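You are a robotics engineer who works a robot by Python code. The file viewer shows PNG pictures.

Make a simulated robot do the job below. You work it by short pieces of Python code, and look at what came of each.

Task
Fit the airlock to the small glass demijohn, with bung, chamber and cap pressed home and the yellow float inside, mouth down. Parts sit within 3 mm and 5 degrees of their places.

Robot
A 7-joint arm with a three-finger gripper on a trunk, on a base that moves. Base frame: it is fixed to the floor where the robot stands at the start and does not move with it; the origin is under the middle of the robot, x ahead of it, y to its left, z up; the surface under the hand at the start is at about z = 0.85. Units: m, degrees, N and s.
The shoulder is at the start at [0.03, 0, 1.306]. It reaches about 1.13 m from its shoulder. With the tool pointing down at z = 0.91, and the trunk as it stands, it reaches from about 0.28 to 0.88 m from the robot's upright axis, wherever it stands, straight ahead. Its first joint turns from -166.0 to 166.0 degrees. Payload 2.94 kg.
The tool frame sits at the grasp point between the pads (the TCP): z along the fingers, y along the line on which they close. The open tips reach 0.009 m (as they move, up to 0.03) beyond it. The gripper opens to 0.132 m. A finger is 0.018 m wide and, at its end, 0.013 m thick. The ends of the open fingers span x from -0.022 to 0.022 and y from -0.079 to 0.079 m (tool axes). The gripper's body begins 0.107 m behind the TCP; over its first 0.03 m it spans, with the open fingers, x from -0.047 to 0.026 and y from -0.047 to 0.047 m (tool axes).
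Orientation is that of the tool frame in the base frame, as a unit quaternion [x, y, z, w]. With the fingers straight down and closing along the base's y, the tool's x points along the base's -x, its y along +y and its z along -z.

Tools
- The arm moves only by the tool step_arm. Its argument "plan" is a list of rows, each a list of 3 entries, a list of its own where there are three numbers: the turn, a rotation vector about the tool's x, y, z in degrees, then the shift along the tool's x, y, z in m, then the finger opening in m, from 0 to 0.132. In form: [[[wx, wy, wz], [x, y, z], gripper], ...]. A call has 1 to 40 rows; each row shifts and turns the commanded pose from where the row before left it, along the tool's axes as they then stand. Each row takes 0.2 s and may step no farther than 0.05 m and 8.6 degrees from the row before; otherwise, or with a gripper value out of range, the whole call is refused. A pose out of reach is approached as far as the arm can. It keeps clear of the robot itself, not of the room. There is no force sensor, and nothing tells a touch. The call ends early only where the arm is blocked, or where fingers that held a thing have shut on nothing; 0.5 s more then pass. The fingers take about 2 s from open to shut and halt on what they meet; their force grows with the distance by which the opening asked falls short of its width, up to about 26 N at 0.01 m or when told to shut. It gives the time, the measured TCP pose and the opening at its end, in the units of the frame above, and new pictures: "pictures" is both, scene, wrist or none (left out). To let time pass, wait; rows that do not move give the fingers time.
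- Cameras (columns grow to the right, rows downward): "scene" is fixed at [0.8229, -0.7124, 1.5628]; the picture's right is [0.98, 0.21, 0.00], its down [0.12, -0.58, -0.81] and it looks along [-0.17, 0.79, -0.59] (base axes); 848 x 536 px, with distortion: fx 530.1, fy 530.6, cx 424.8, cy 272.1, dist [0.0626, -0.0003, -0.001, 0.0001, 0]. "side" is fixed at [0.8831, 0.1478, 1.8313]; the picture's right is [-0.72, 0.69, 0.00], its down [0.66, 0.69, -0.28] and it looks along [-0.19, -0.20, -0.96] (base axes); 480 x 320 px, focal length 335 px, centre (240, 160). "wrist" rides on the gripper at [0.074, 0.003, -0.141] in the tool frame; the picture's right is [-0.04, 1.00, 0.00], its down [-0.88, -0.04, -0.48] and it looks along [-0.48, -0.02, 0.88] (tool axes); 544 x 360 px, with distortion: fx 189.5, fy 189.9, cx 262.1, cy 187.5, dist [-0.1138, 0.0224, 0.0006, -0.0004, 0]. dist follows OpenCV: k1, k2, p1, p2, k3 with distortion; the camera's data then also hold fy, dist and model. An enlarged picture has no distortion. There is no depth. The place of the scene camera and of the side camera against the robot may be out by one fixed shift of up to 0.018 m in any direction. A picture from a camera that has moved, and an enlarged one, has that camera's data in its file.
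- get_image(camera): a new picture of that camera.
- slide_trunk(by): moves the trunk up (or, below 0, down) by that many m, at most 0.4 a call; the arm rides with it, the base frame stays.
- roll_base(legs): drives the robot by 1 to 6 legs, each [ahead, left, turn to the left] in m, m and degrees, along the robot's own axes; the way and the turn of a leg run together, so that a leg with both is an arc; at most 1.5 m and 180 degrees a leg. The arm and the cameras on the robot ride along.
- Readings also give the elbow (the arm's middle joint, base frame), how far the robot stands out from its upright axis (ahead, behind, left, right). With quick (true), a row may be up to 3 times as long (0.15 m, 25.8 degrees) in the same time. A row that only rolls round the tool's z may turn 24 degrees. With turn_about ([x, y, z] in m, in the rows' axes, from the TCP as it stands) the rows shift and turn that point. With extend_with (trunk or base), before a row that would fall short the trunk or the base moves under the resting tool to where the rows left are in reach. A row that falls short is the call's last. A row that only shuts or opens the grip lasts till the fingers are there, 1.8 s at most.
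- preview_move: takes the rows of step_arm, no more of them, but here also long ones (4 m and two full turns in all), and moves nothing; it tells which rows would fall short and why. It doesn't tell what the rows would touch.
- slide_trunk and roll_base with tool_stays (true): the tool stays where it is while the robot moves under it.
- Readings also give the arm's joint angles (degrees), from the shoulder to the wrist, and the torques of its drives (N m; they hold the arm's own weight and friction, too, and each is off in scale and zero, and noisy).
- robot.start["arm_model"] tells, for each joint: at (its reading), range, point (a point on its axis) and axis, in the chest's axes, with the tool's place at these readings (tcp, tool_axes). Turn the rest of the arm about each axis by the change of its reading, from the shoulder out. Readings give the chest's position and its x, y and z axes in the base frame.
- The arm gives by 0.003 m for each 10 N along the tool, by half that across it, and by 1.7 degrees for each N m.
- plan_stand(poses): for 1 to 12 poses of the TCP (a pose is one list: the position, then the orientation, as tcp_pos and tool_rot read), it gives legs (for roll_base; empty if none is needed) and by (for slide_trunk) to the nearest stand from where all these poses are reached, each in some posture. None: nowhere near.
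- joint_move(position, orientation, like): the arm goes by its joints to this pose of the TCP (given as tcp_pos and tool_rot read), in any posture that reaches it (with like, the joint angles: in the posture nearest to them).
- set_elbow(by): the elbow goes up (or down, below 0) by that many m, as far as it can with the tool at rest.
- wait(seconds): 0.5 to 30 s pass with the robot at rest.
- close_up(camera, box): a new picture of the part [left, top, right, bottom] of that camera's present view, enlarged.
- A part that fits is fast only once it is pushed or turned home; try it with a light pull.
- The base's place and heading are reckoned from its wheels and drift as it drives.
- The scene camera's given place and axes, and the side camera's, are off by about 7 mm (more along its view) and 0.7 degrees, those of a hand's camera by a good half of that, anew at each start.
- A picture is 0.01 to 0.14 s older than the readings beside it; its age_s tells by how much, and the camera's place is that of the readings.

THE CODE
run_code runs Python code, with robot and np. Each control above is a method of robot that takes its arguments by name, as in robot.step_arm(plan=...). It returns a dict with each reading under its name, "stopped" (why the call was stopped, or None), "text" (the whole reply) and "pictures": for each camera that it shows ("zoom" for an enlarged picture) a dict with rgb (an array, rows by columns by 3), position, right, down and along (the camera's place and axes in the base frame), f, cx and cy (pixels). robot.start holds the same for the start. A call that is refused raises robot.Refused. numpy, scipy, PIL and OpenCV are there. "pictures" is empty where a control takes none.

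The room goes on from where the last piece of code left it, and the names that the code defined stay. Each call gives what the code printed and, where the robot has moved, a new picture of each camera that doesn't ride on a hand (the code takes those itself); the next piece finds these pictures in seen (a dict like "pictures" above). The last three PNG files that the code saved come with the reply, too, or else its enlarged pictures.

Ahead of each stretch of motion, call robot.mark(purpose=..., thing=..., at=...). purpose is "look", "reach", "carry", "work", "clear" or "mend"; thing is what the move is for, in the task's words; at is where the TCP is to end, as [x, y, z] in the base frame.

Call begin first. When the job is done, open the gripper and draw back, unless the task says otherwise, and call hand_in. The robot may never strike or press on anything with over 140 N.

Request:
begin()

```text
The code runs in /workdir/runs/start0.
time: 0.0
tcp_pos: [0.497, -0.0409, 1.3142]
tool_rot: [0.0, 1.0, 0.0, -0.001]
finger_gap: 0.1319
joint angles: [5.2, -1.9, 13.7, 105.9, 0.0, 62.1, -5.2]
joint torques: [0.68, -16.82, -18.6, -12.86, 0.03, -0.03, 0.05]
elbow: [0.1073, -0.0052, 1.7373]
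trunk travel left (down, up): [-0.37, 0.17]
robot x, y, heading: [-0.0034, 0.0028, -0.1]
stands out: [0.548, 0.27, 0.275, 0.27]
chest position: [0.0045, 0.0006, 1.3041]
chest axes: [[1.0, 0.0, -0.0033], [0.0, 1.0, -0.0007], [0.0033, 0.0007, 1.0]]
at 0 s; pictures: scene, side
```

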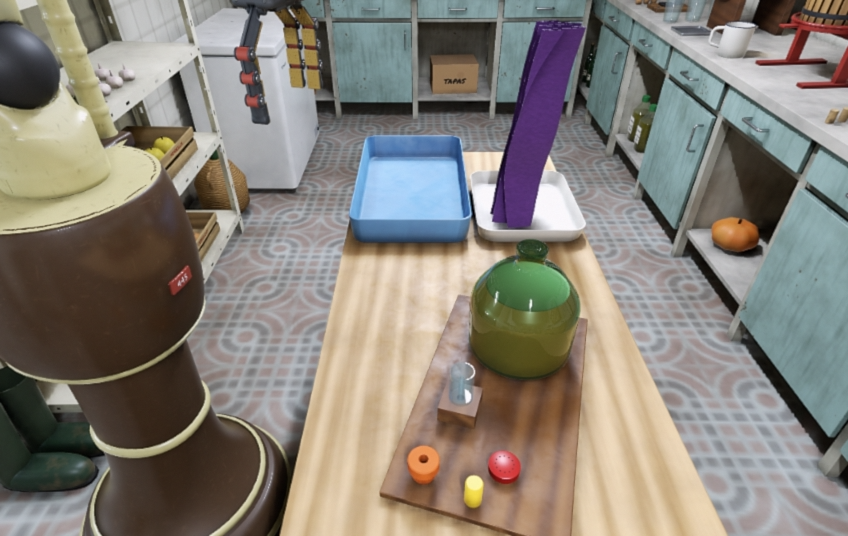

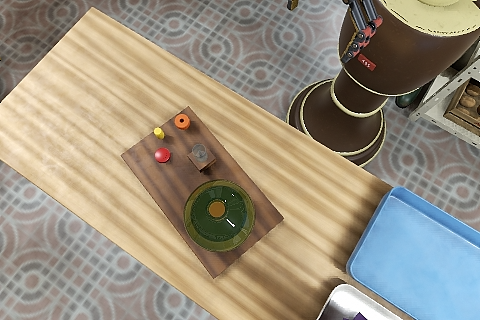

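```python
from PIL import Image
import json
print({k:(v if k not in('pictures','text') else None) for k,v in robot.start.items()})
def save(p,name):
    Image.fromarray(p['rgb']).save(name)
Z={}
def zoom(cam,box,name):
    r=robot.close_up(camera=cam,box=box)
    p=r['pictures']['zoom']; Z[name]=p; save(p,name+'.png')
    print(name,p['rgb'].shape,{k:v for k,v in p.items() if k!='rgb'})
    return p
zoom('scene',[390,420,540,530],'s_parts')
zoom('scene',[410,340,520,440],'s_chamber')
zoom('scene',[460,225,600,325],'s_neck')
for k,p in robot.start['pictures'].items(): print(k,{a:b for a,b in p.items() if a!='rgb'})
```

```text
{'stopped': None, 'text': None, 'time': 0.0, 'tcp_pos': [0.497, -0.0409, 1.3142], 'tool_rot': [0.0, 1.0, 0.0, -0.001], 'finger_gap': 0.1319, 'joint angles': [5.2, -1.9, 13.7, 105.9, 0.0, 62.1, -5.2], 'joint torques': [0.68, -16.82, -18.6, -12.86, 0.03, -0.03, 0.05], 'elbow': [0.1073, -0.0052, 1.7373], 'trunk travel left (down, up)': [-0.37, 0.17], 'robot x, y, heading': [-0.0034, 0.0028, -0.1], 'stands out': [0.548, 0.27, 0.275, 0.27], 'chest position': [0.0045, 0.0006, 1.3041], 'chest axes': [[1.0, 0.0, -0.0033], [0.0, 1.0, -0.0007], [0.0033, 0.0007, 1.0]], 'pictures': None, 'arm_model': {'at': [5.22, -1.92, 13.72, 105.94, 0.01, 62.13, -5.22], 'range': [[-164.0, 164.0], [-84.0, 118.0], [-26.0, 95.0], [2.0, 147.0], [-164.0, 164.0], [-115.0, 115.0], [-172.0, 172.0]], 'point': [[0.0262, -0.0008, -0.1768], [0.0256, -0.0009, 0.0012], [0.0174, -0.0004, 0.2246], [0.1028, -0.0084, 0.4353], [0.2385, -0.0208, 0.411], [0.4864, -0.0433, 0.2812], [0.4868, -0.0432, 0.2112]], 'axis': [[0.0033, 0.0007, -1.0], [0.0909, 0.9959, 0.001], [0.0909, 0.9959, 0.001], [0.0909, 0.9959, 0.001], [0.883, -0.0802, -0.4625], [0.091, 0.9959, 0.0011], [0.0056, 0.0006, -1.0]], 'slides':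 [False, False, False, False, False, False, False], 'tcp': [0.4879, -0.0431, 0.0132], 'tool_axes': [[-1.0, 0.0, -0.0056], [0.0, 1.0, 0.0006], [0.0056, 0.0006, -1.0]]}}
s_parts (540, 848, 3) {'position': array([ 0.8229, -0.7124,  1.5628]), 'right': array([0.9775, 0.2108, 0.    ]), 'down': array([ 0.1248, -0.5786, -0.806 ]), 'along': array([-0.1699,  0.7879, -0.5919]), 'f': 2658.9, 'cx': 223.9, 'cy': -736.2, 'age_s': 0.091}
s_chamber (540, 848, 3) {'position': array([ 0.8229, -0.7124,  1.5628]), 'right': array([0.9775, 0.2108, 0.    ]), 'down': array([ 0.1248, -0.5786, -0.806 ]), 'along': array([-0.1699,  0.7879, -0.5919]), 'f': 2885.3, 'cx': 205.9, 'cy': -368.5, 'age_s': 0.091}
s_neck (540, 848, 3) {'position': array([ 0.8229, -0.7124,  1.5628]), 'right': array([0.9775, 0.2108, 0.    ]), 'down': array([ 0.1248, -0.5786, -0.806 ]), 'along': array([-0.1699,  0.7879, -0.5919]), 'f': 2866.8, 'cx': -141.8, 'cy': 254.0, 'age_s': 0.091}
scene {'position': array([ 0.8229, -0.7124,  1.5628]), 'right': array([0.9775, 0.2108, 0.    ]), 'down': array([ 0.1248, -0.5786, -0.806 ]), 'along': array([-0.1699,  0.7879, -0.5919]), 'f': 530.1, 'cx': 424.8, 'cy': 272.1, 'fy': 530.6, 'dist': array([ 0.0626, -0.0003, -0.001 ,  0.0001,  0.    ]), 'model': 'radial', 'age_s': 0.091}
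wrist {'position': array([ 0.4221, -0.0376,  1.4554]), 'right': array([ 4.300e-02,  9.991e-01, -1.000e-04]), 'down': array([ 0.8798, -0.0378,  0.4739]), 'along': array([ 0.4734, -0.0205, -0.8806]), 'f': 189.5, 'cx': 262.1, 'cy': 187.5, 'fy': 189.9, 'dist': array([-0.1138,  0.0224,  0.0006, -0.0004,  0.    ]), 'model': 'radial', 'age_s': 0.033}
side {'position': array([0.8831, 0.1478, 1.8313]), 'right': array([-0.7221,  0.6918,  0.    ]), 'down': array([ 0.6642,  0.6932, -0.2799]), 'along': array([-0.1936, -0.2021, -0.96  ]), 'f': 334.8, 'cx': 240.0, 'cy': 160.0, 'age_s': 0.089}
at 0 s; pictures: s_parts.png, s_chamber.png, s_neck.png
```

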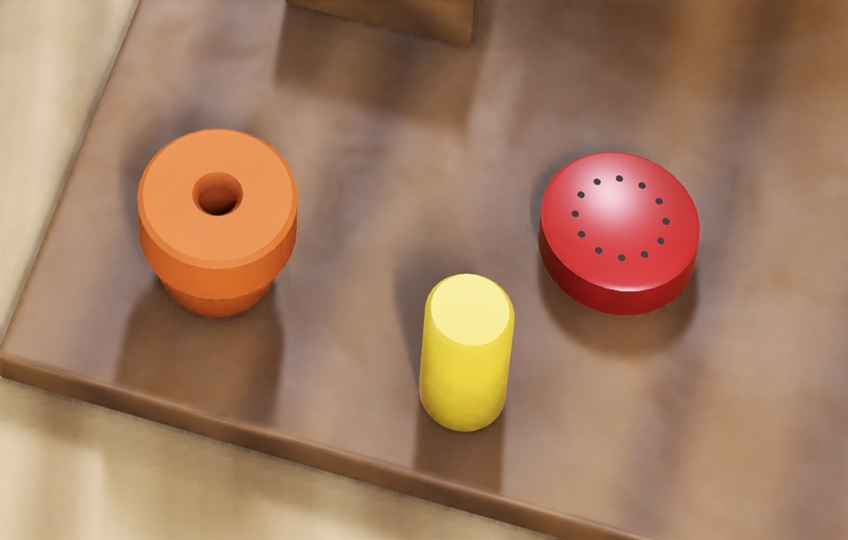

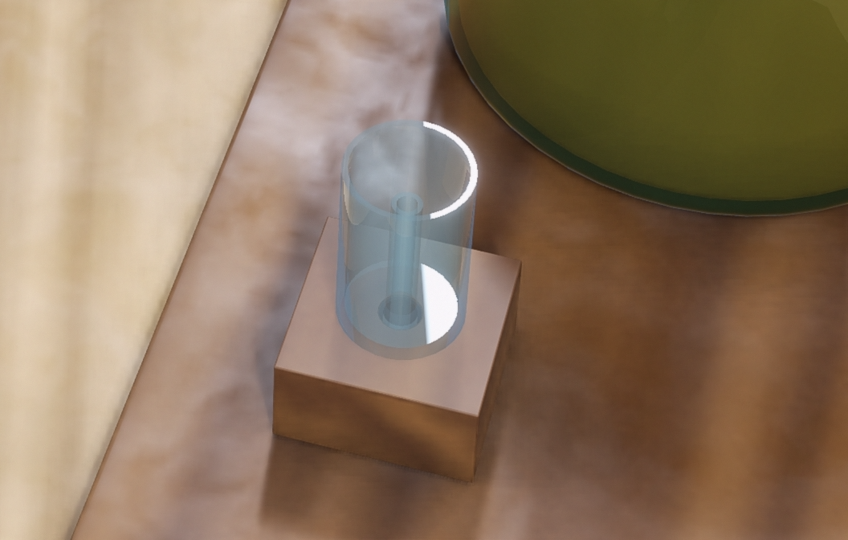

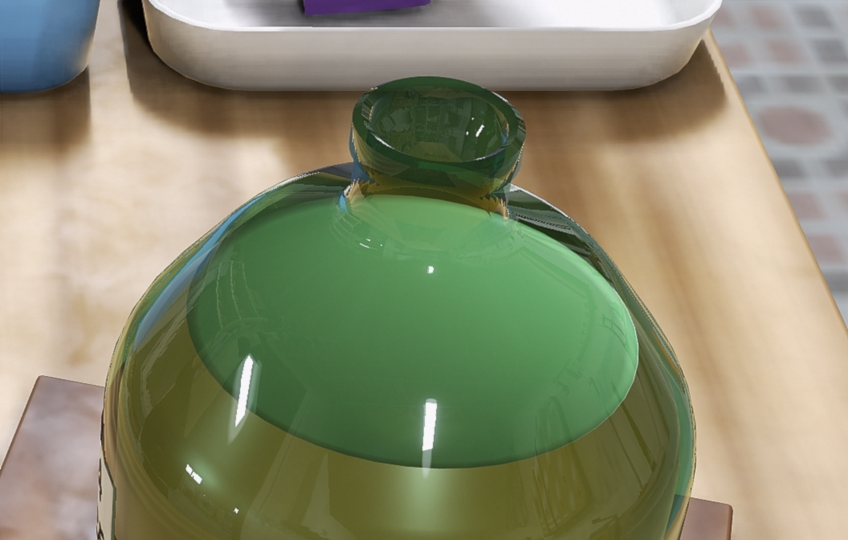

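```python
zoom('side',[140,105,230,175],'d_parts')
zoom('side',[175,175,265,245],'d_neck')
r=robot.get_image(camera='wrist'); W0=r['pictures']['wrist']; 
Image.fromarray(W0['rgb']).resize((1088,720),Image.LANCZOS).save('w0.png')
```

```text
d_parts (320, 480, 3) {'position': array([0.8831, 0.1478, 1.8313]), 'right': array([-0.7221,  0.6918,  0.    ]), 'down': array([ 0.6642,  0.6932, -0.2799]), 'along': array([-0.1936, -0.2021, -0.96  ]), 'f': 1530.7, 'cx': 491.4, 'cy': 251.4, 'age_s': 0.089}
d_neck (320, 480, 3) {'position': array([0.8831, 0.1478, 1.8313]), 'right': array([-0.7221,  0.6918,  0.    ]), 'down': array([ 0.6642,  0.6932, -0.2799]), 'along': array([-0.1936, -0.2021, -0.96  ]), 'f': 1530.7, 'cx': 331.4, 'cy': -68.6, 'age_s': 0.089}
at 0 s; pictures: d_parts.png, d_neck.png, w0.png
```

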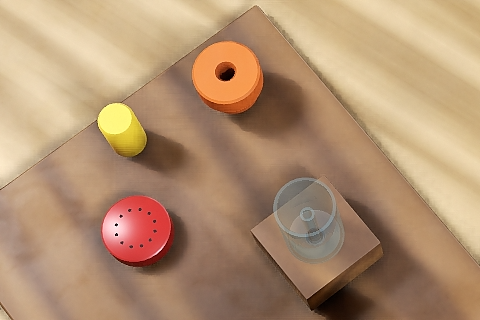

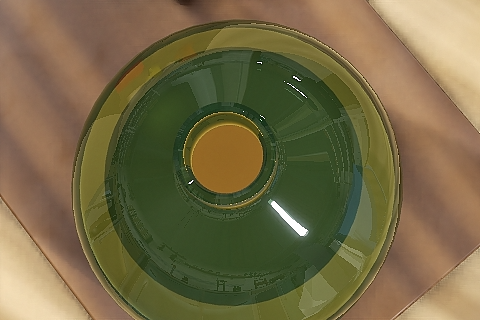

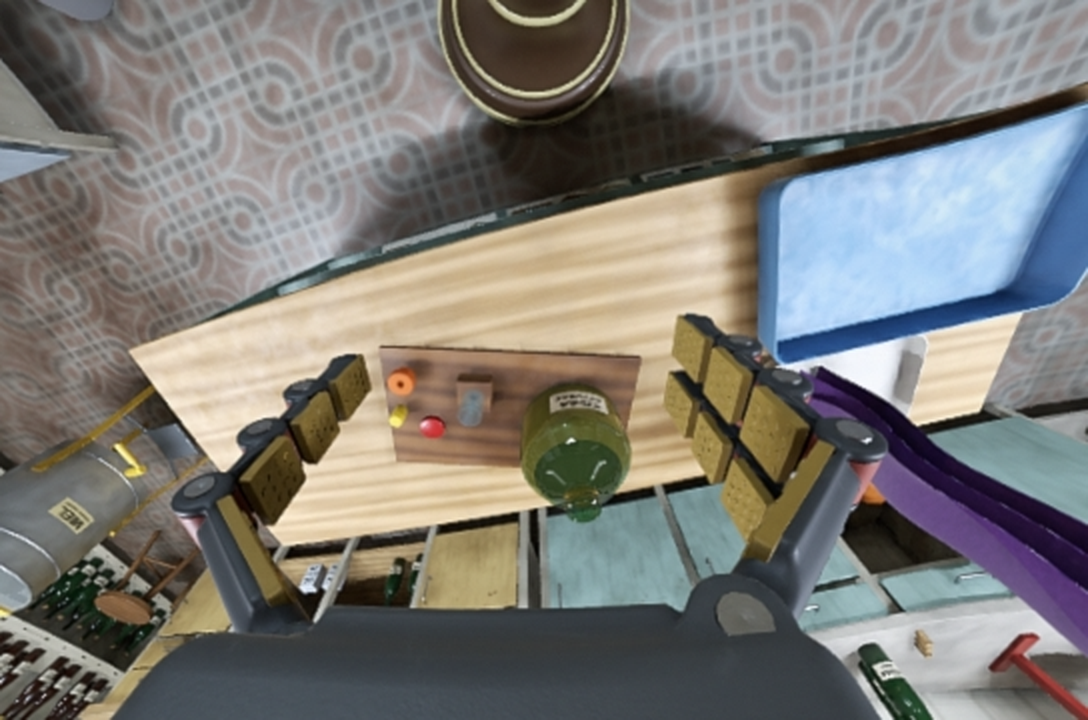

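```python
def zoom(cam,box,name,scale=1,pr=False):
    r=robot.close_up(camera=cam,box=[float(b) for b in box])
    p=r['pictures']['zoom']; p['cam']=cam; p['tcp']=r.get('tcp_pos'); p['rot']=r.get('tool_rot'); Z[name]=p
    im=Image.fromarray(p['rgb'])
    if scale!=1: im=im.resize((im.width*scale,im.height*scale),Image.BICUBIC)
    im.save(name+'.png')
    print(name,p['rgb'].shape,{k:v for k,v in p.items() if k in('f','cx','cy','tcp','rot')})
    return p
zoom('wrist',[180,170,270,230],'w_parts',2)
zoom('wrist',[245,190,335,270],'w_neck',2)
zoom('scene',[220,0,360,130],'s_hand',1)
print(robot.start['text'])
```

```text
w_parts (358, 544, 3) {'f': 1105.5, 'cx': 494.9, 'cy': 104.2, 'tcp': None, 'rot': None}
w_neck (358, 544, 3) {'f': 817.7, 'cx': 146.0, 'cy': -10.7, 'tcp': None, 'rot': None}
s_hand (540, 848, 3) {'f': 2250.7, 'cx': 988.0, 'cy': 1133.6, 'tcp': None, 'rot': None}
time: 0.0
tcp_pos: [0.497, -0.0409, 1.3142]
tool_rot: [0.0, 1.0, 0.0, -0.001]
finger_gap: 0.1319
joint angles: [5.2, -1.9, 13.7, 105.9, 0.0, 62.1, -5.2]
joint torques: [0.68, -16.82, -18.6, -12.86, 0.03, -0.03, 0.05]
elbow: [0.1073, -0.0052, 1.7373]
trunk travel left (down, up): [-0.37, 0.17]
robot x, y, heading: [-0.0034, 0.0028, -0.1]
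stands out: [0.548, 0.27, 0.275, 0.27]
chest position: [0.0045, 0.0006, 1.3041]
chest axes: [[1.0, 0.0, -0.0033], [0.0, 1.0, -0.0007], [0.0033, 0.0007, 1.0]]
at 0 s; pictures: w_parts.png, w_neck.png, s_hand.png
```

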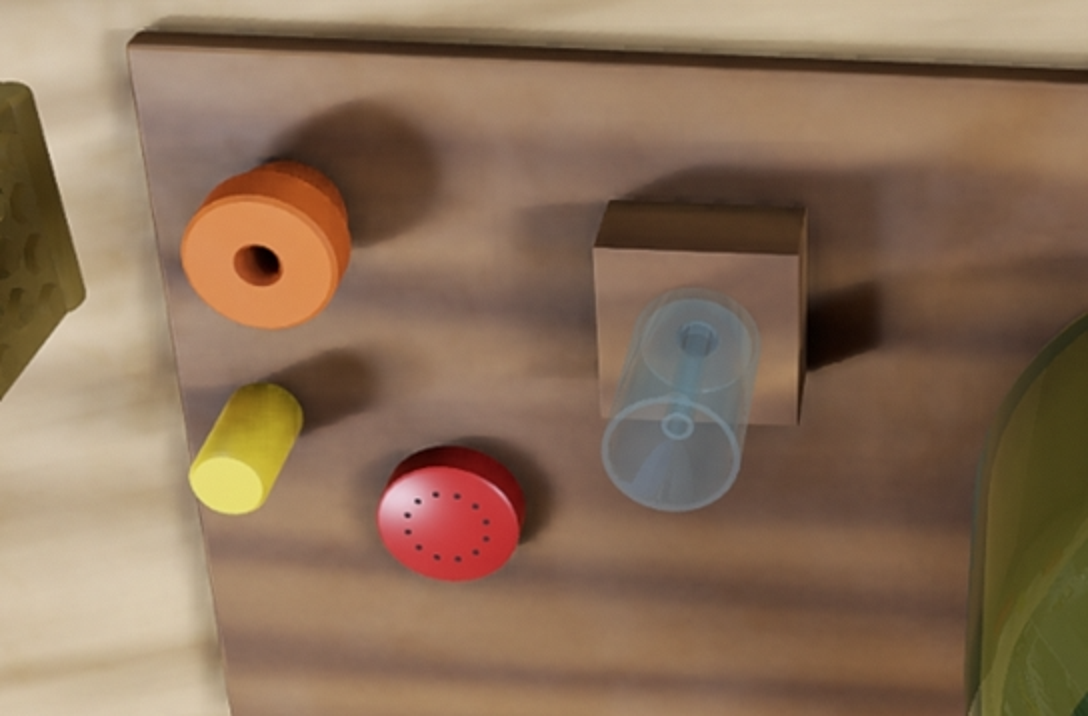

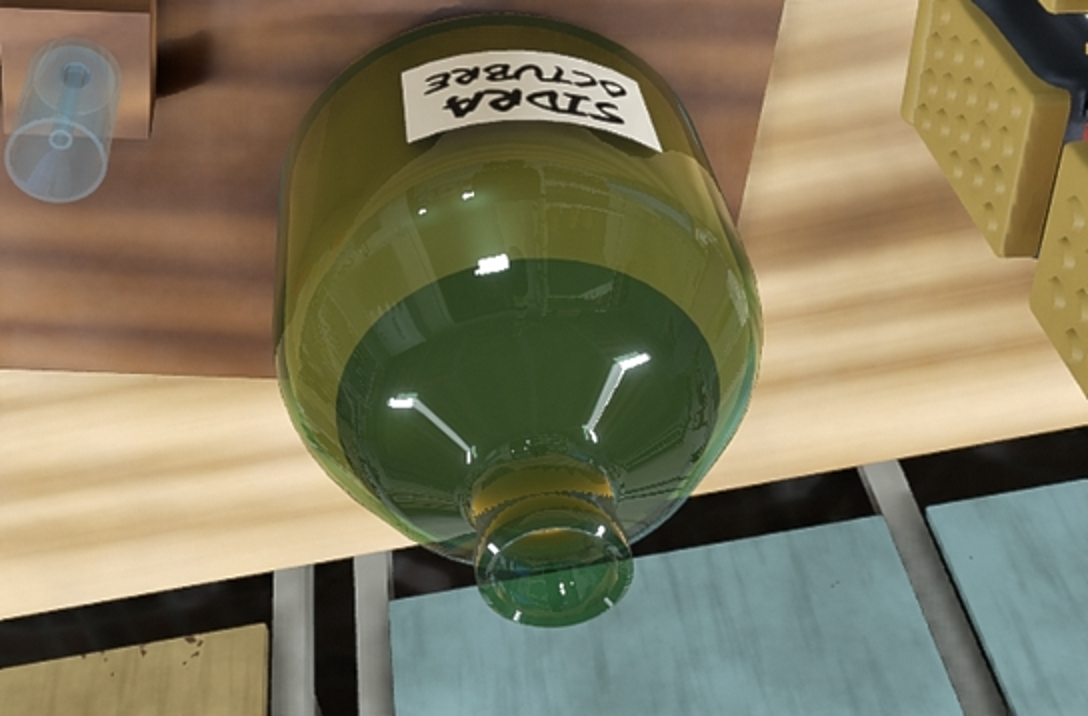

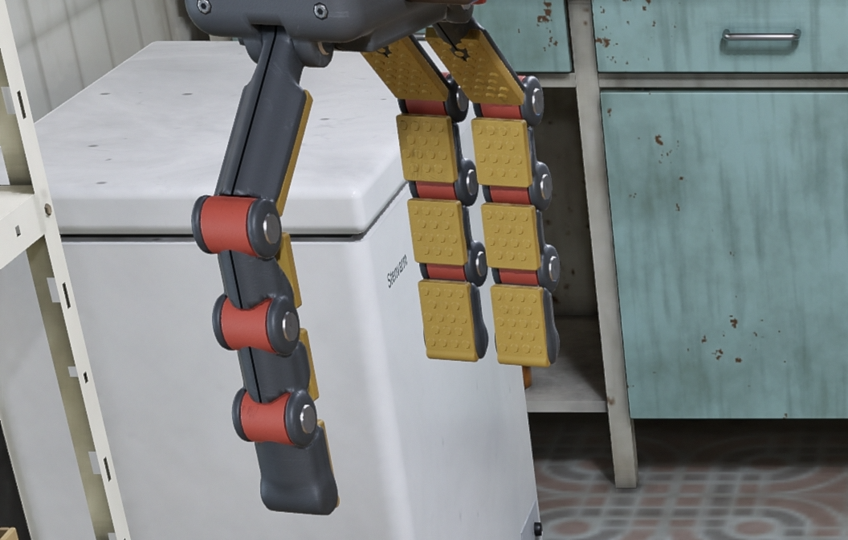

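```python
from scipy.spatial.transform import Rotation as Rot
from scipy.optimize import least_squares
import cv2
np.set_printoptions(precision=4,suppress=True,linewidth=160)
ST=dict(robot.start)
for n in Z:
    Z[n]['cam']={'s':'scene','d':'side','w':'wrist'}[n[0]]; Z[n]['tcp']=np.array(ST['tcp_pos']); Z[n]['rot']=np.array(ST['tool_rot'])
COR={c:np.zeros(6) for c in('scene','side','wrist')}
def campose(p,cor=None):
    cor=(cor or COR)[p['cam']]
    R=np.array([p['right'],p['down'],p['along']]).T
    U,_,Vt=np.linalg.svd(R); R=U@Vt
    return np.array(p['position'])+R@cor[:3], R@Rot.from_rotvec(cor[3:]).as_matrix()
def proj(p,X,cor=None):
    C,R=campose(p,cor); q=(np.atleast_2d(X)-C)@R
    return np.c_[p['f']*q[:,0]/q[:,2]+p['cx'],p['f']*q[:,1]/q[:,2]+p['cy']]
def ray(p,uv,cor=None):
    C,R=campose(p,cor); d=R@np.array([(uv[0]-p['cx'])/p['f'],(uv[1]-p['cy'])/p['f'],1]); return C,d/np.linalg.norm(d)
def tri(obs,cor=None):
    A=np.zeros((3,3));b=np.zeros(3);rs=[]
    for n,uv in obs:
        C,d=ray(Z[n],uv,cor);M=np.eye(3)-np.outer(d,d);A+=M;b+=M@C;rs.append((C,M))
    X=np.linalg.solve(A,b)
    return X,[np.linalg.norm(M@(X-C)) for C,M in rs]
def atz(n,uv,z):
    C,d=ray(Z[n],uv); return C+d*(z-C[2])/d[2]
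h=lambda a,b:(a/2,b/2)
OBS={
'bung':[('s_parts',(217.5,193.5)),('d_parts',(225,71.5)),('w_parts',h(258,264))],
'float':[('s_parts',(470,309)),('d_parts',(114.5,118)),('w_parts',h(227,485))],
'cap':[('s_parts',(620.5,218)),('d_parts',(136,228)),('w_parts',h(447,527))],
'rim':[('s_chamber',(410,169)),('d_parts',(305,207)),('w_parts',h(671,454))],
'tube':[('s_chamber',(406,204)),('d_parts',(307,214)),('w_parts',h(677,425))],
'neck':[('s_neck',(439,123)),('d_neck',(226,157)),('w_neck',h(555,572))],
'st1':[('s_chamber',(275,367)),('w_parts',h(593,247))],
'st2':[('s_chamber',(329,217)),('w_parts',h(800,253)),('d_parts',(381,243))],
'st3':[('s_chamber',(521,261)),('w_parts',h(798,424)),('d_parts',(307,300))],
'st4':[('s_chamber',(478,415)),('w_parts',h(602,418)),('d_parts',(251,230))],
'b1':[('s_parts',(-1,357)),('w_parts',h(128,43)),('d_parts',(256,5))],
}
for k,o in OBS.items(): 
    X,e=tri(o); print(k,X,np.array(e))
```

```text
bung [ 0.7307 -0.2635  0.8938] [0.0063 0.0052 0.0025]
float [ 0.8058 -0.2868  0.8976] [0.0052 0.0044 0.0025]
cap [ 0.8438 -0.2305  0.8705] [0.0047 0.0041 0.003 ]
rim [ 0.7639 -0.1384  0.9509] [0.005  0.0044 0.0026]
tube [ 0.7638 -0.1387  0.9366] [0.0054 0.0046 0.0026]
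neck [0.8458 0.0334 1.079 ] [0.0035 0.0044 0.0039]
st1 [ 0.729  -0.1682  0.8935] [0.0031 0.0031]
st2 [ 0.7366 -0.1059  0.8894] [0.0054 0.0023 0.0043]
st3 [ 0.7964 -0.1109  0.8894] [0.0051 0.0027 0.0043]
st4 [ 0.7915 -0.1707  0.8892] [0.0051 0.0028 0.0042]
b1 [ 0.6757 -0.3034  0.8548] [0.0071 0.0025 0.0055]
at 0 s; pictures: none, as the robot has not moved
```

```python
def fullpic(p,cam,name,tcp=None,rot=None):
    q=dict(p); q['cam']=cam; q['tcp']=tcp; q['rot']=rot
    if 'dist' in p:
        K=np.array([[p['f'],0,p['cx']],[0,p['fy'],p['cy']],[0,0,1]])
        K2=np.array([[p['f'],0,p['cx']],[0,p['f'],p['cy']],[0,0,1]])
        q['rgb']=cv2.undistort(p['rgb'],K,np.array(p['dist']),None,K2)
    Z[name]=q; return q
fullpic(ST['pictures']['side'],'side','d_full'); fullpic(ST['pictures']['scene'],'scene','s_full')
for uv in[(92,7),(240,95),(390,185)]: print(atz('d_full',uv,0.845))
for uv in[(282,530),(345,240)]: print(atz('s_full',uv,0.845))
print('purple',atz('s_full',(512,228),0.86))
q=[0,1,0,0]
poses=[[0.731,-0.263,0.9]+q,[0.806,-0.287,0.91]+q,[0.844,-0.23,0.88]+q,[0.764,-0.138,0.94]+q,[0.846,0.033,1.1]+q,[0.846,0.033,1.27]+q]
print(robot.plan_stand(poses=poses)['text'])
am=ST['arm_model']
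P=np.array(am['point']); print(np.linalg.norm(np.diff(P,axis=0),axis=1))
zoom('side',[270,0,420,100],'d_hand',2)
zoom('scene',[60,300,400,536],'s_base',1)
zoom('wrist',[150,0,400,160],'w_base',2)
```

```text
[ 0.6722 -0.8297  0.845 ]
[ 0.5318 -0.2189  0.845 ]
[0.413  0.3083 0.845 ]
[ 0.5512 -0.3844  0.845 ]
[0.3939 0.3333 0.845 ]
purple [0.7968 0.4535 0.86  ]
legs: [[0.15, -0.075, 0.0]]
by: 0.0
[0.178  0.2236 0.2275 0.1384 0.2807 0.07  ]
d_hand (320, 480, 3) {'f': 1071.5, 'cx': -96.0, 'cy': 512.0, 'tcp': None, 'rot': None}
s_base (540, 848, 3) {'f': 1229.0, 'cx': 863.6, 'cy': -63.5, 'tcp': None, 'rot': None}
w_base (358, 544, 3) {'f': 355.8, 'cx': 242.1, 'cy': 409.7, 'tcp': None, 'rot': None}
at 0 s; pictures: scene, side, d_hand.png, s_base.png, w_base.png
```

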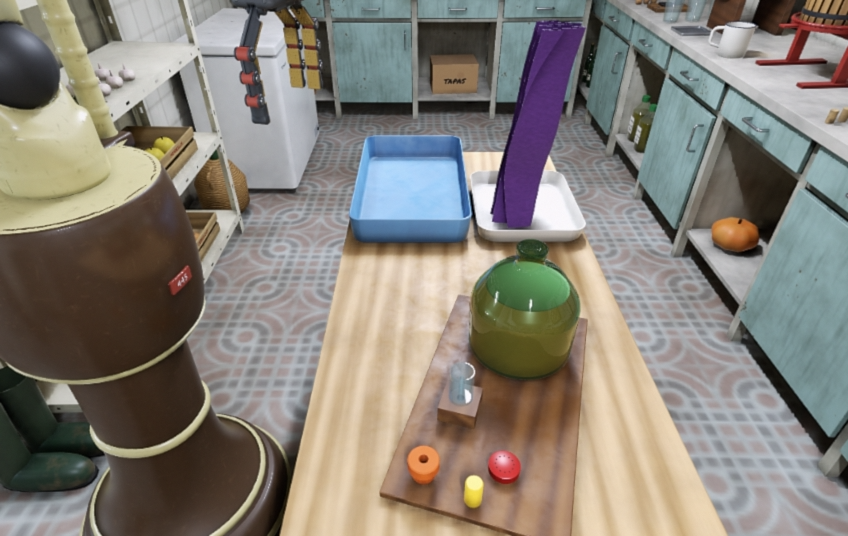

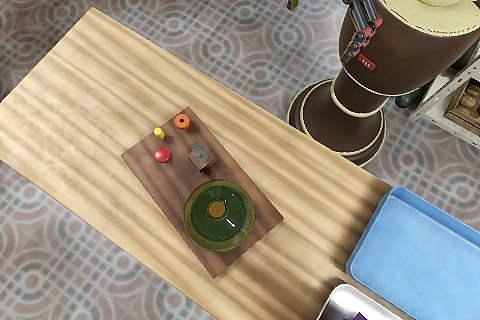

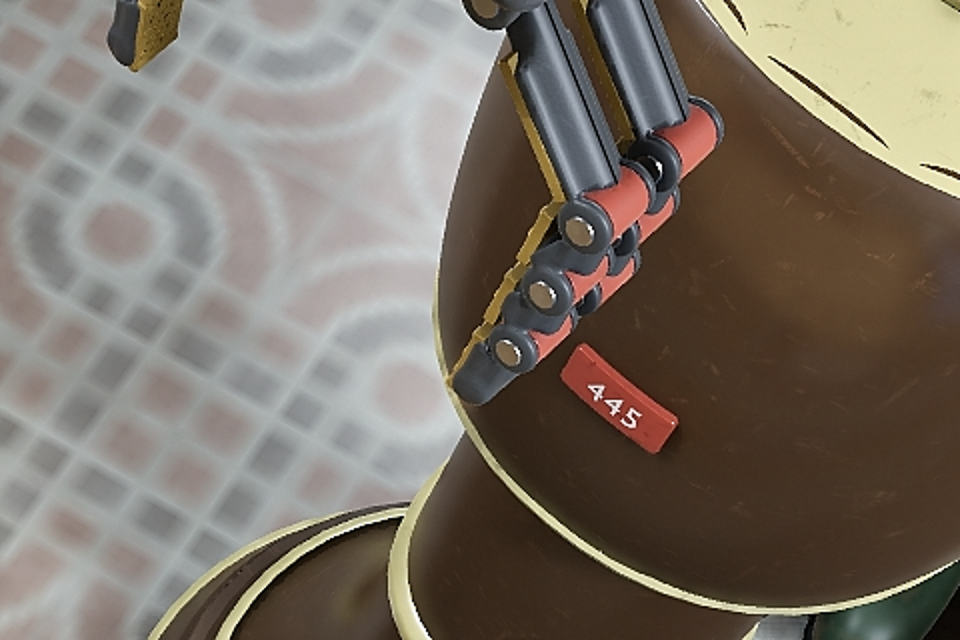

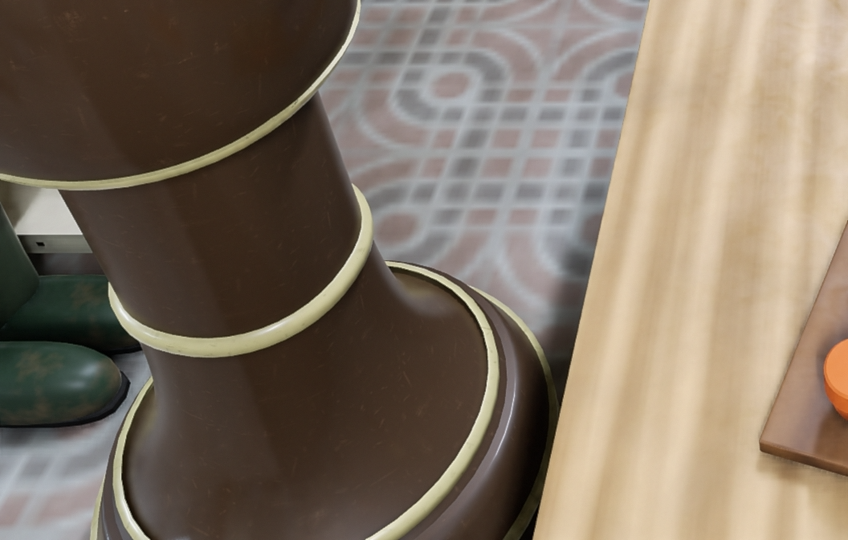

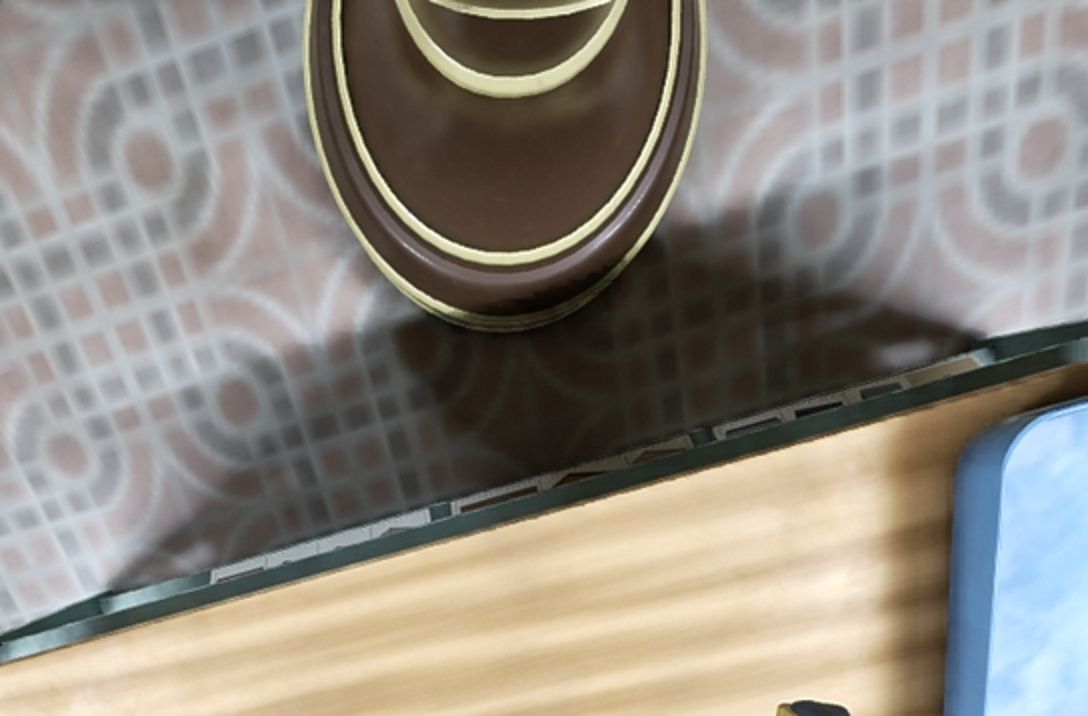

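```python
robot.mark(purpose='reach',thing='bung',at=[0.637,-0.141,1.314])
r=robot.roll_base(legs=[[0.14,-0.10,0]])
print(r['text']); LAST=r
def zoom(cam,box,name,scale=1):
    r=robot.close_up(camera=cam,box=[float(b) for b in box])
    p=r['pictures']['zoom']; p['cam']=cam; p['tcp']=np.array(LAST['tcp_pos']); p['rot']=np.array(LAST['tool_rot']); p['gap']=LAST['finger_gap']; Z[name]=p
    if scale:
        im=Image.fromarray(p['rgb'])
        if scale!=1: im=im.resize((im.width*scale,im.height*scale),Image.BICUBIC)
        im.save(name+'.png')
    return p
r=robot.get_image(camera='wrist'); W1=r['pictures']['wrist']; 
Image.fromarray(W1['rgb']).resize((1088,720),Image.LANCZOS).save('w1.png')
```

```text
time: 2.4
tcp_pos: [0.6383, -0.1408, 1.3138]
tool_rot: [-0.001, 1.0, -0.001, -0.001]
finger_gap: 0.1319
joint angles: [5.2, -1.9, 13.7, 106.0, 0.0, 62.2, -5.2]
joint torques: [0.88, -17.21, -18.55, -12.46, 0.09, -0.13, 0.04]
elbow: [0.2509, -0.1065, 1.7407]
trunk travel left (down, up): [-0.37, 0.17]
robot x, y, heading: [0.1438, -0.1013, -0.0]
stands out: [0.548, 0.289, 0.275, 0.27]
chest position: [0.1464, -0.0999, 1.3051]
chest axes: [[1.0, 0.0013, -0.0034], [-0.0013, 1.0, -0.0006], [0.0034, 0.0006, 1.0]]
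at 2 s; pictures: scene, side, w1.png
```

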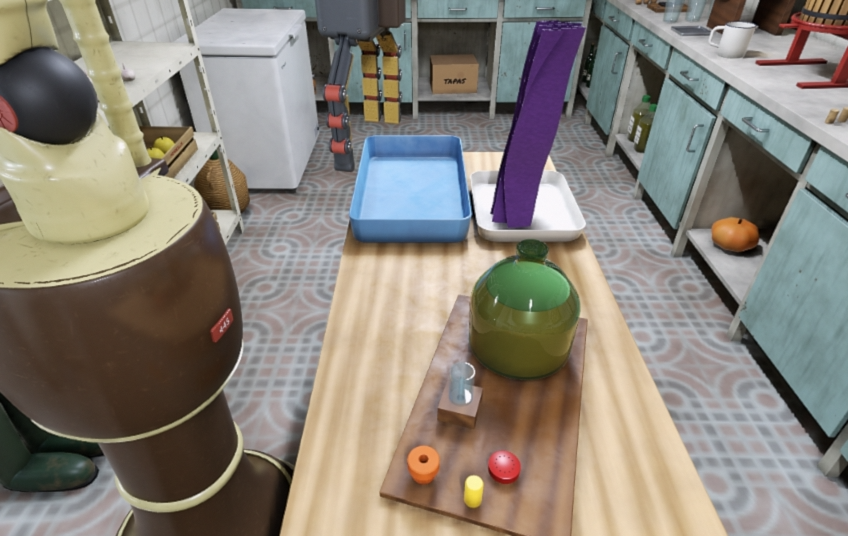

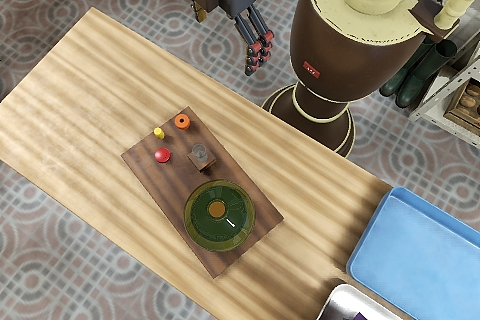

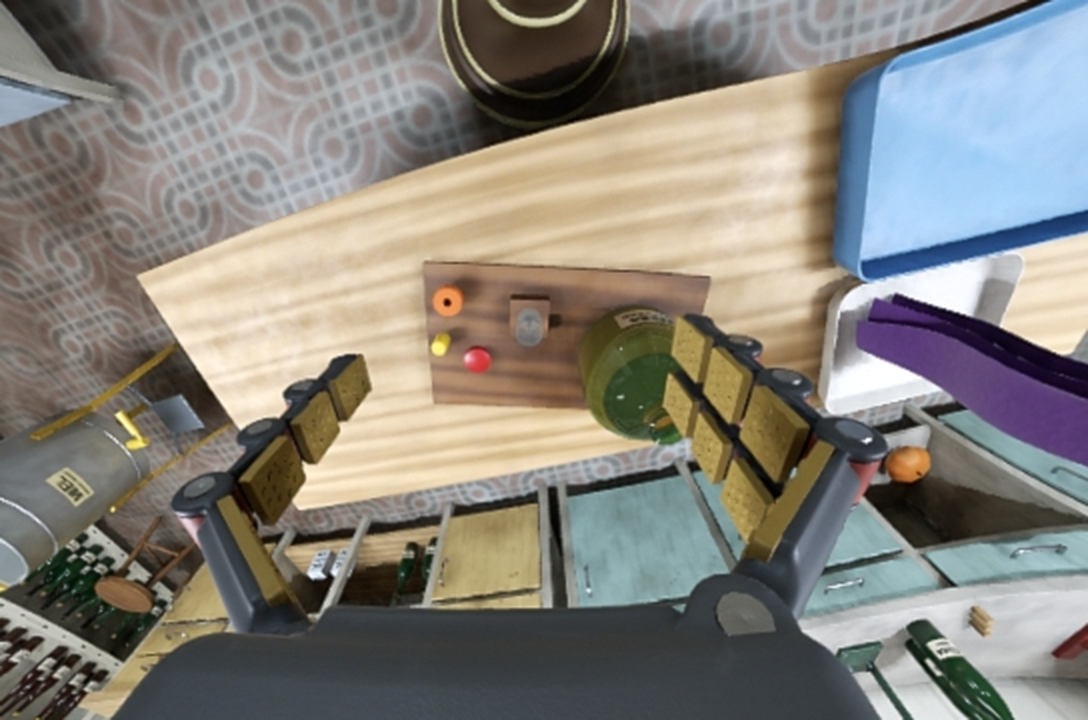

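```python
zoom('wrist',[200,128,290,188],'w1_parts',2)
zoom('scene',[300,40,440,180],'s1_hand',2)
zoom('side',[180,0,300,80],'d1_hand',2)
zoom('wrist',[120,165,210,225],'w1_thumb',0)
zoom('wrist',[315,150,425,225],'w1_fing',0)
zoom('wrist',[290,175,380,235],'w1_neck',0)
zoom('wrist',[200,115,370,225],'w1_board',0)
```

```text
at 2 s; pictures: w1_parts.png, s1_hand.png, d1_hand.png
```

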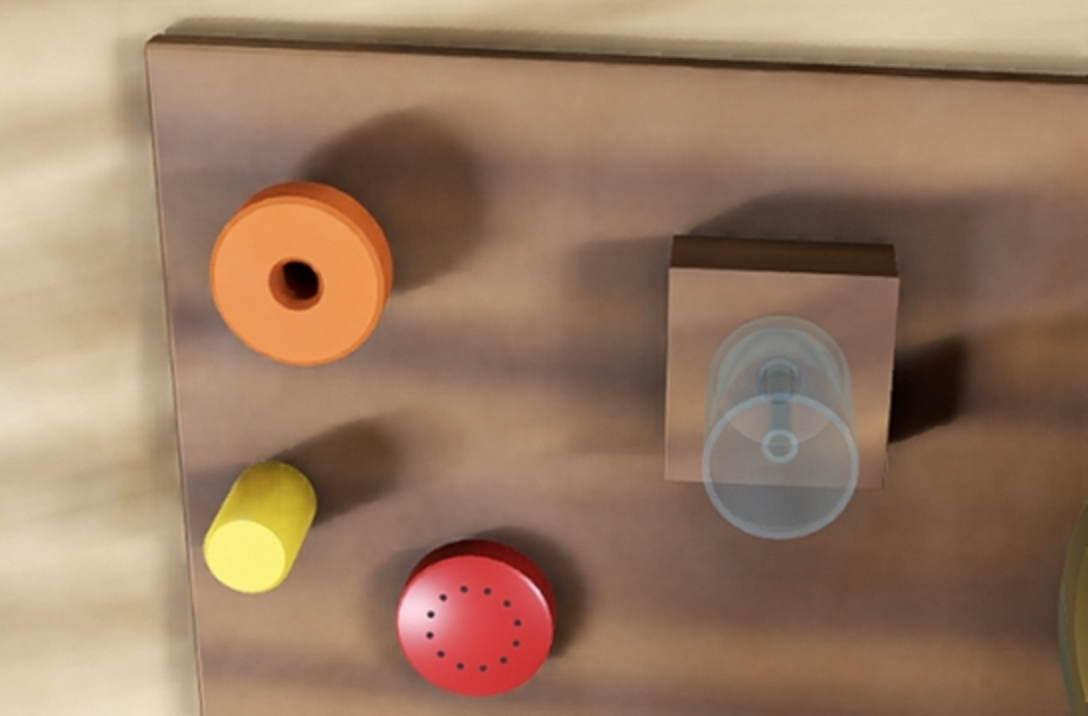

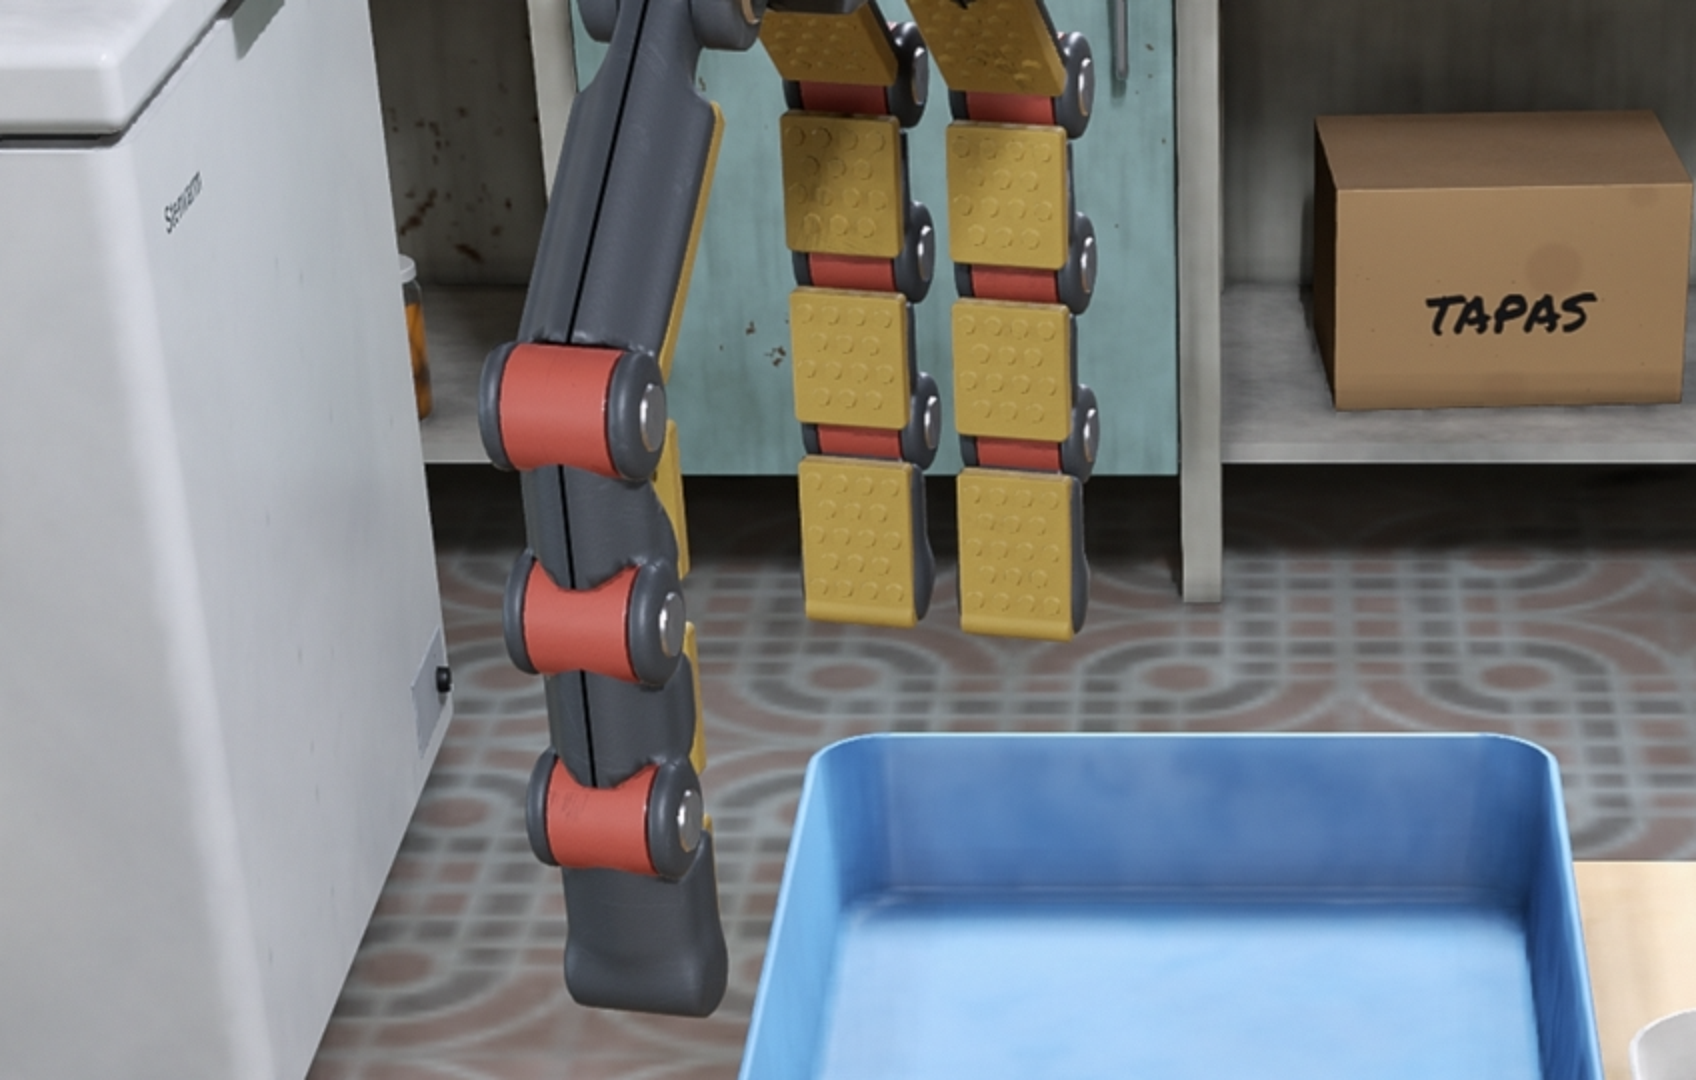

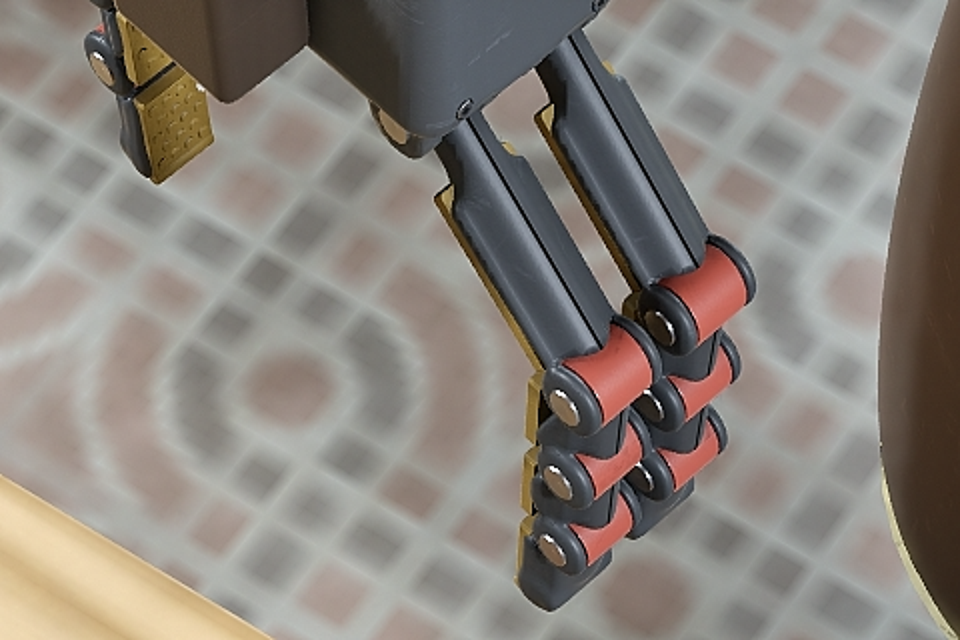

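```python
def show(name,scale=2,marks=None,out=None,crop=None):
    im=Z[name]['rgb']; x0=y0=0
    if crop: x0,y0,x1,y1=crop; im=im[y0:y1,x0:x1]
    im=cv2.resize(im,None,fx=scale,fy=scale,interpolation=cv2.INTER_CUBIC)
    for X,col in (marks or []):
        for u,v in proj(Z[name],X):
            cv2.circle(im,(int(round(((u-x0)*scale-.5)*16)),int(round(((v-y0)*scale-.5)*16))),16,col,-1,cv2.LINE_AA,4)
    Image.fromarray(im).save((out or name)+'.png')
def tool2w(p,X): return p['tcp']+Rot.from_quat(p['rot']).apply(X)
tips=np.array([[x,0.066,0.009] for x in(-.022,-.004,.004,.022)]+[[x,-0.066,0.009] for x in(-.009,.009)])
for n in('w1_thumb','w1_fing'): show(n,2,[(tool2w(Z[n],tips),(255,0,0))]); print(proj(Z[n],tool2w(Z[n],tips))*2)
for n in('s1_hand','d1_hand','s_hand','d_hand'): print(n,proj(Z[n],tool2w(Z[n],tips))*2)
show('w1_neck')
```

```text
[[2444.4392  396.5214]
 [2474.5061  208.7354]
 [2488.8708  119.0195]
 [2523.7462  -98.7988]
 [ 882.9151  323.4619]
 [ 832.7633  127.9973]]
[[  159.6069   459.0588]
 [  183.5552   309.4878]
 [  194.9966   238.0294]
 [  222.7748    64.5378]
 [-1084.1423   400.8672]
 [-1124.0881   245.1802]]
s1_hand [[1125.5085  693.1611]
 [1019.3494  684.3251]
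 [ 972.4659  680.4228]
 [ 867.6422  671.6979]
 [ 810.4765 1033.4832]
 [ 687.3908 1021.3496]]
d1_hand [[511.6465 580.9125]
 [569.6488 531.1809]
 [595.2126 509.2623]
 [652.2541 460.3545]
 [156.7867 182.8375]
 [214.0742 137.5976]]
s_hand [[1164.1279  794.0001]
 [1066.7746  786.6833]
 [1023.7469  783.4494]
 [ 927.4703  776.2134]
 [ 776.19   1066.7741]
 [ 666.1142 1057.1652]]
Traceback (most recent call last):
  File "code8", line 13, in <module>
    for n in('s1_hand','d1_hand','s_hand','d_hand'): print(n,proj(Z[n],tool2w(Z[n],tips))*2)
                                                                       ~~~~~~^^^^^^^^^^^
  File "code8", line 10, in tool2w
    def tool2w(p,X): return p['tcp']+Rot.from_quat(p['rot']).apply(X)
                                     ~~~~~~~~~~~~~^^^^^^^^^^
ValueError: Expected `quat` to have shape (4,) or (N, 4), got ().
at 2 s; pictures: w1_thumb.png, w1_fing.png
```

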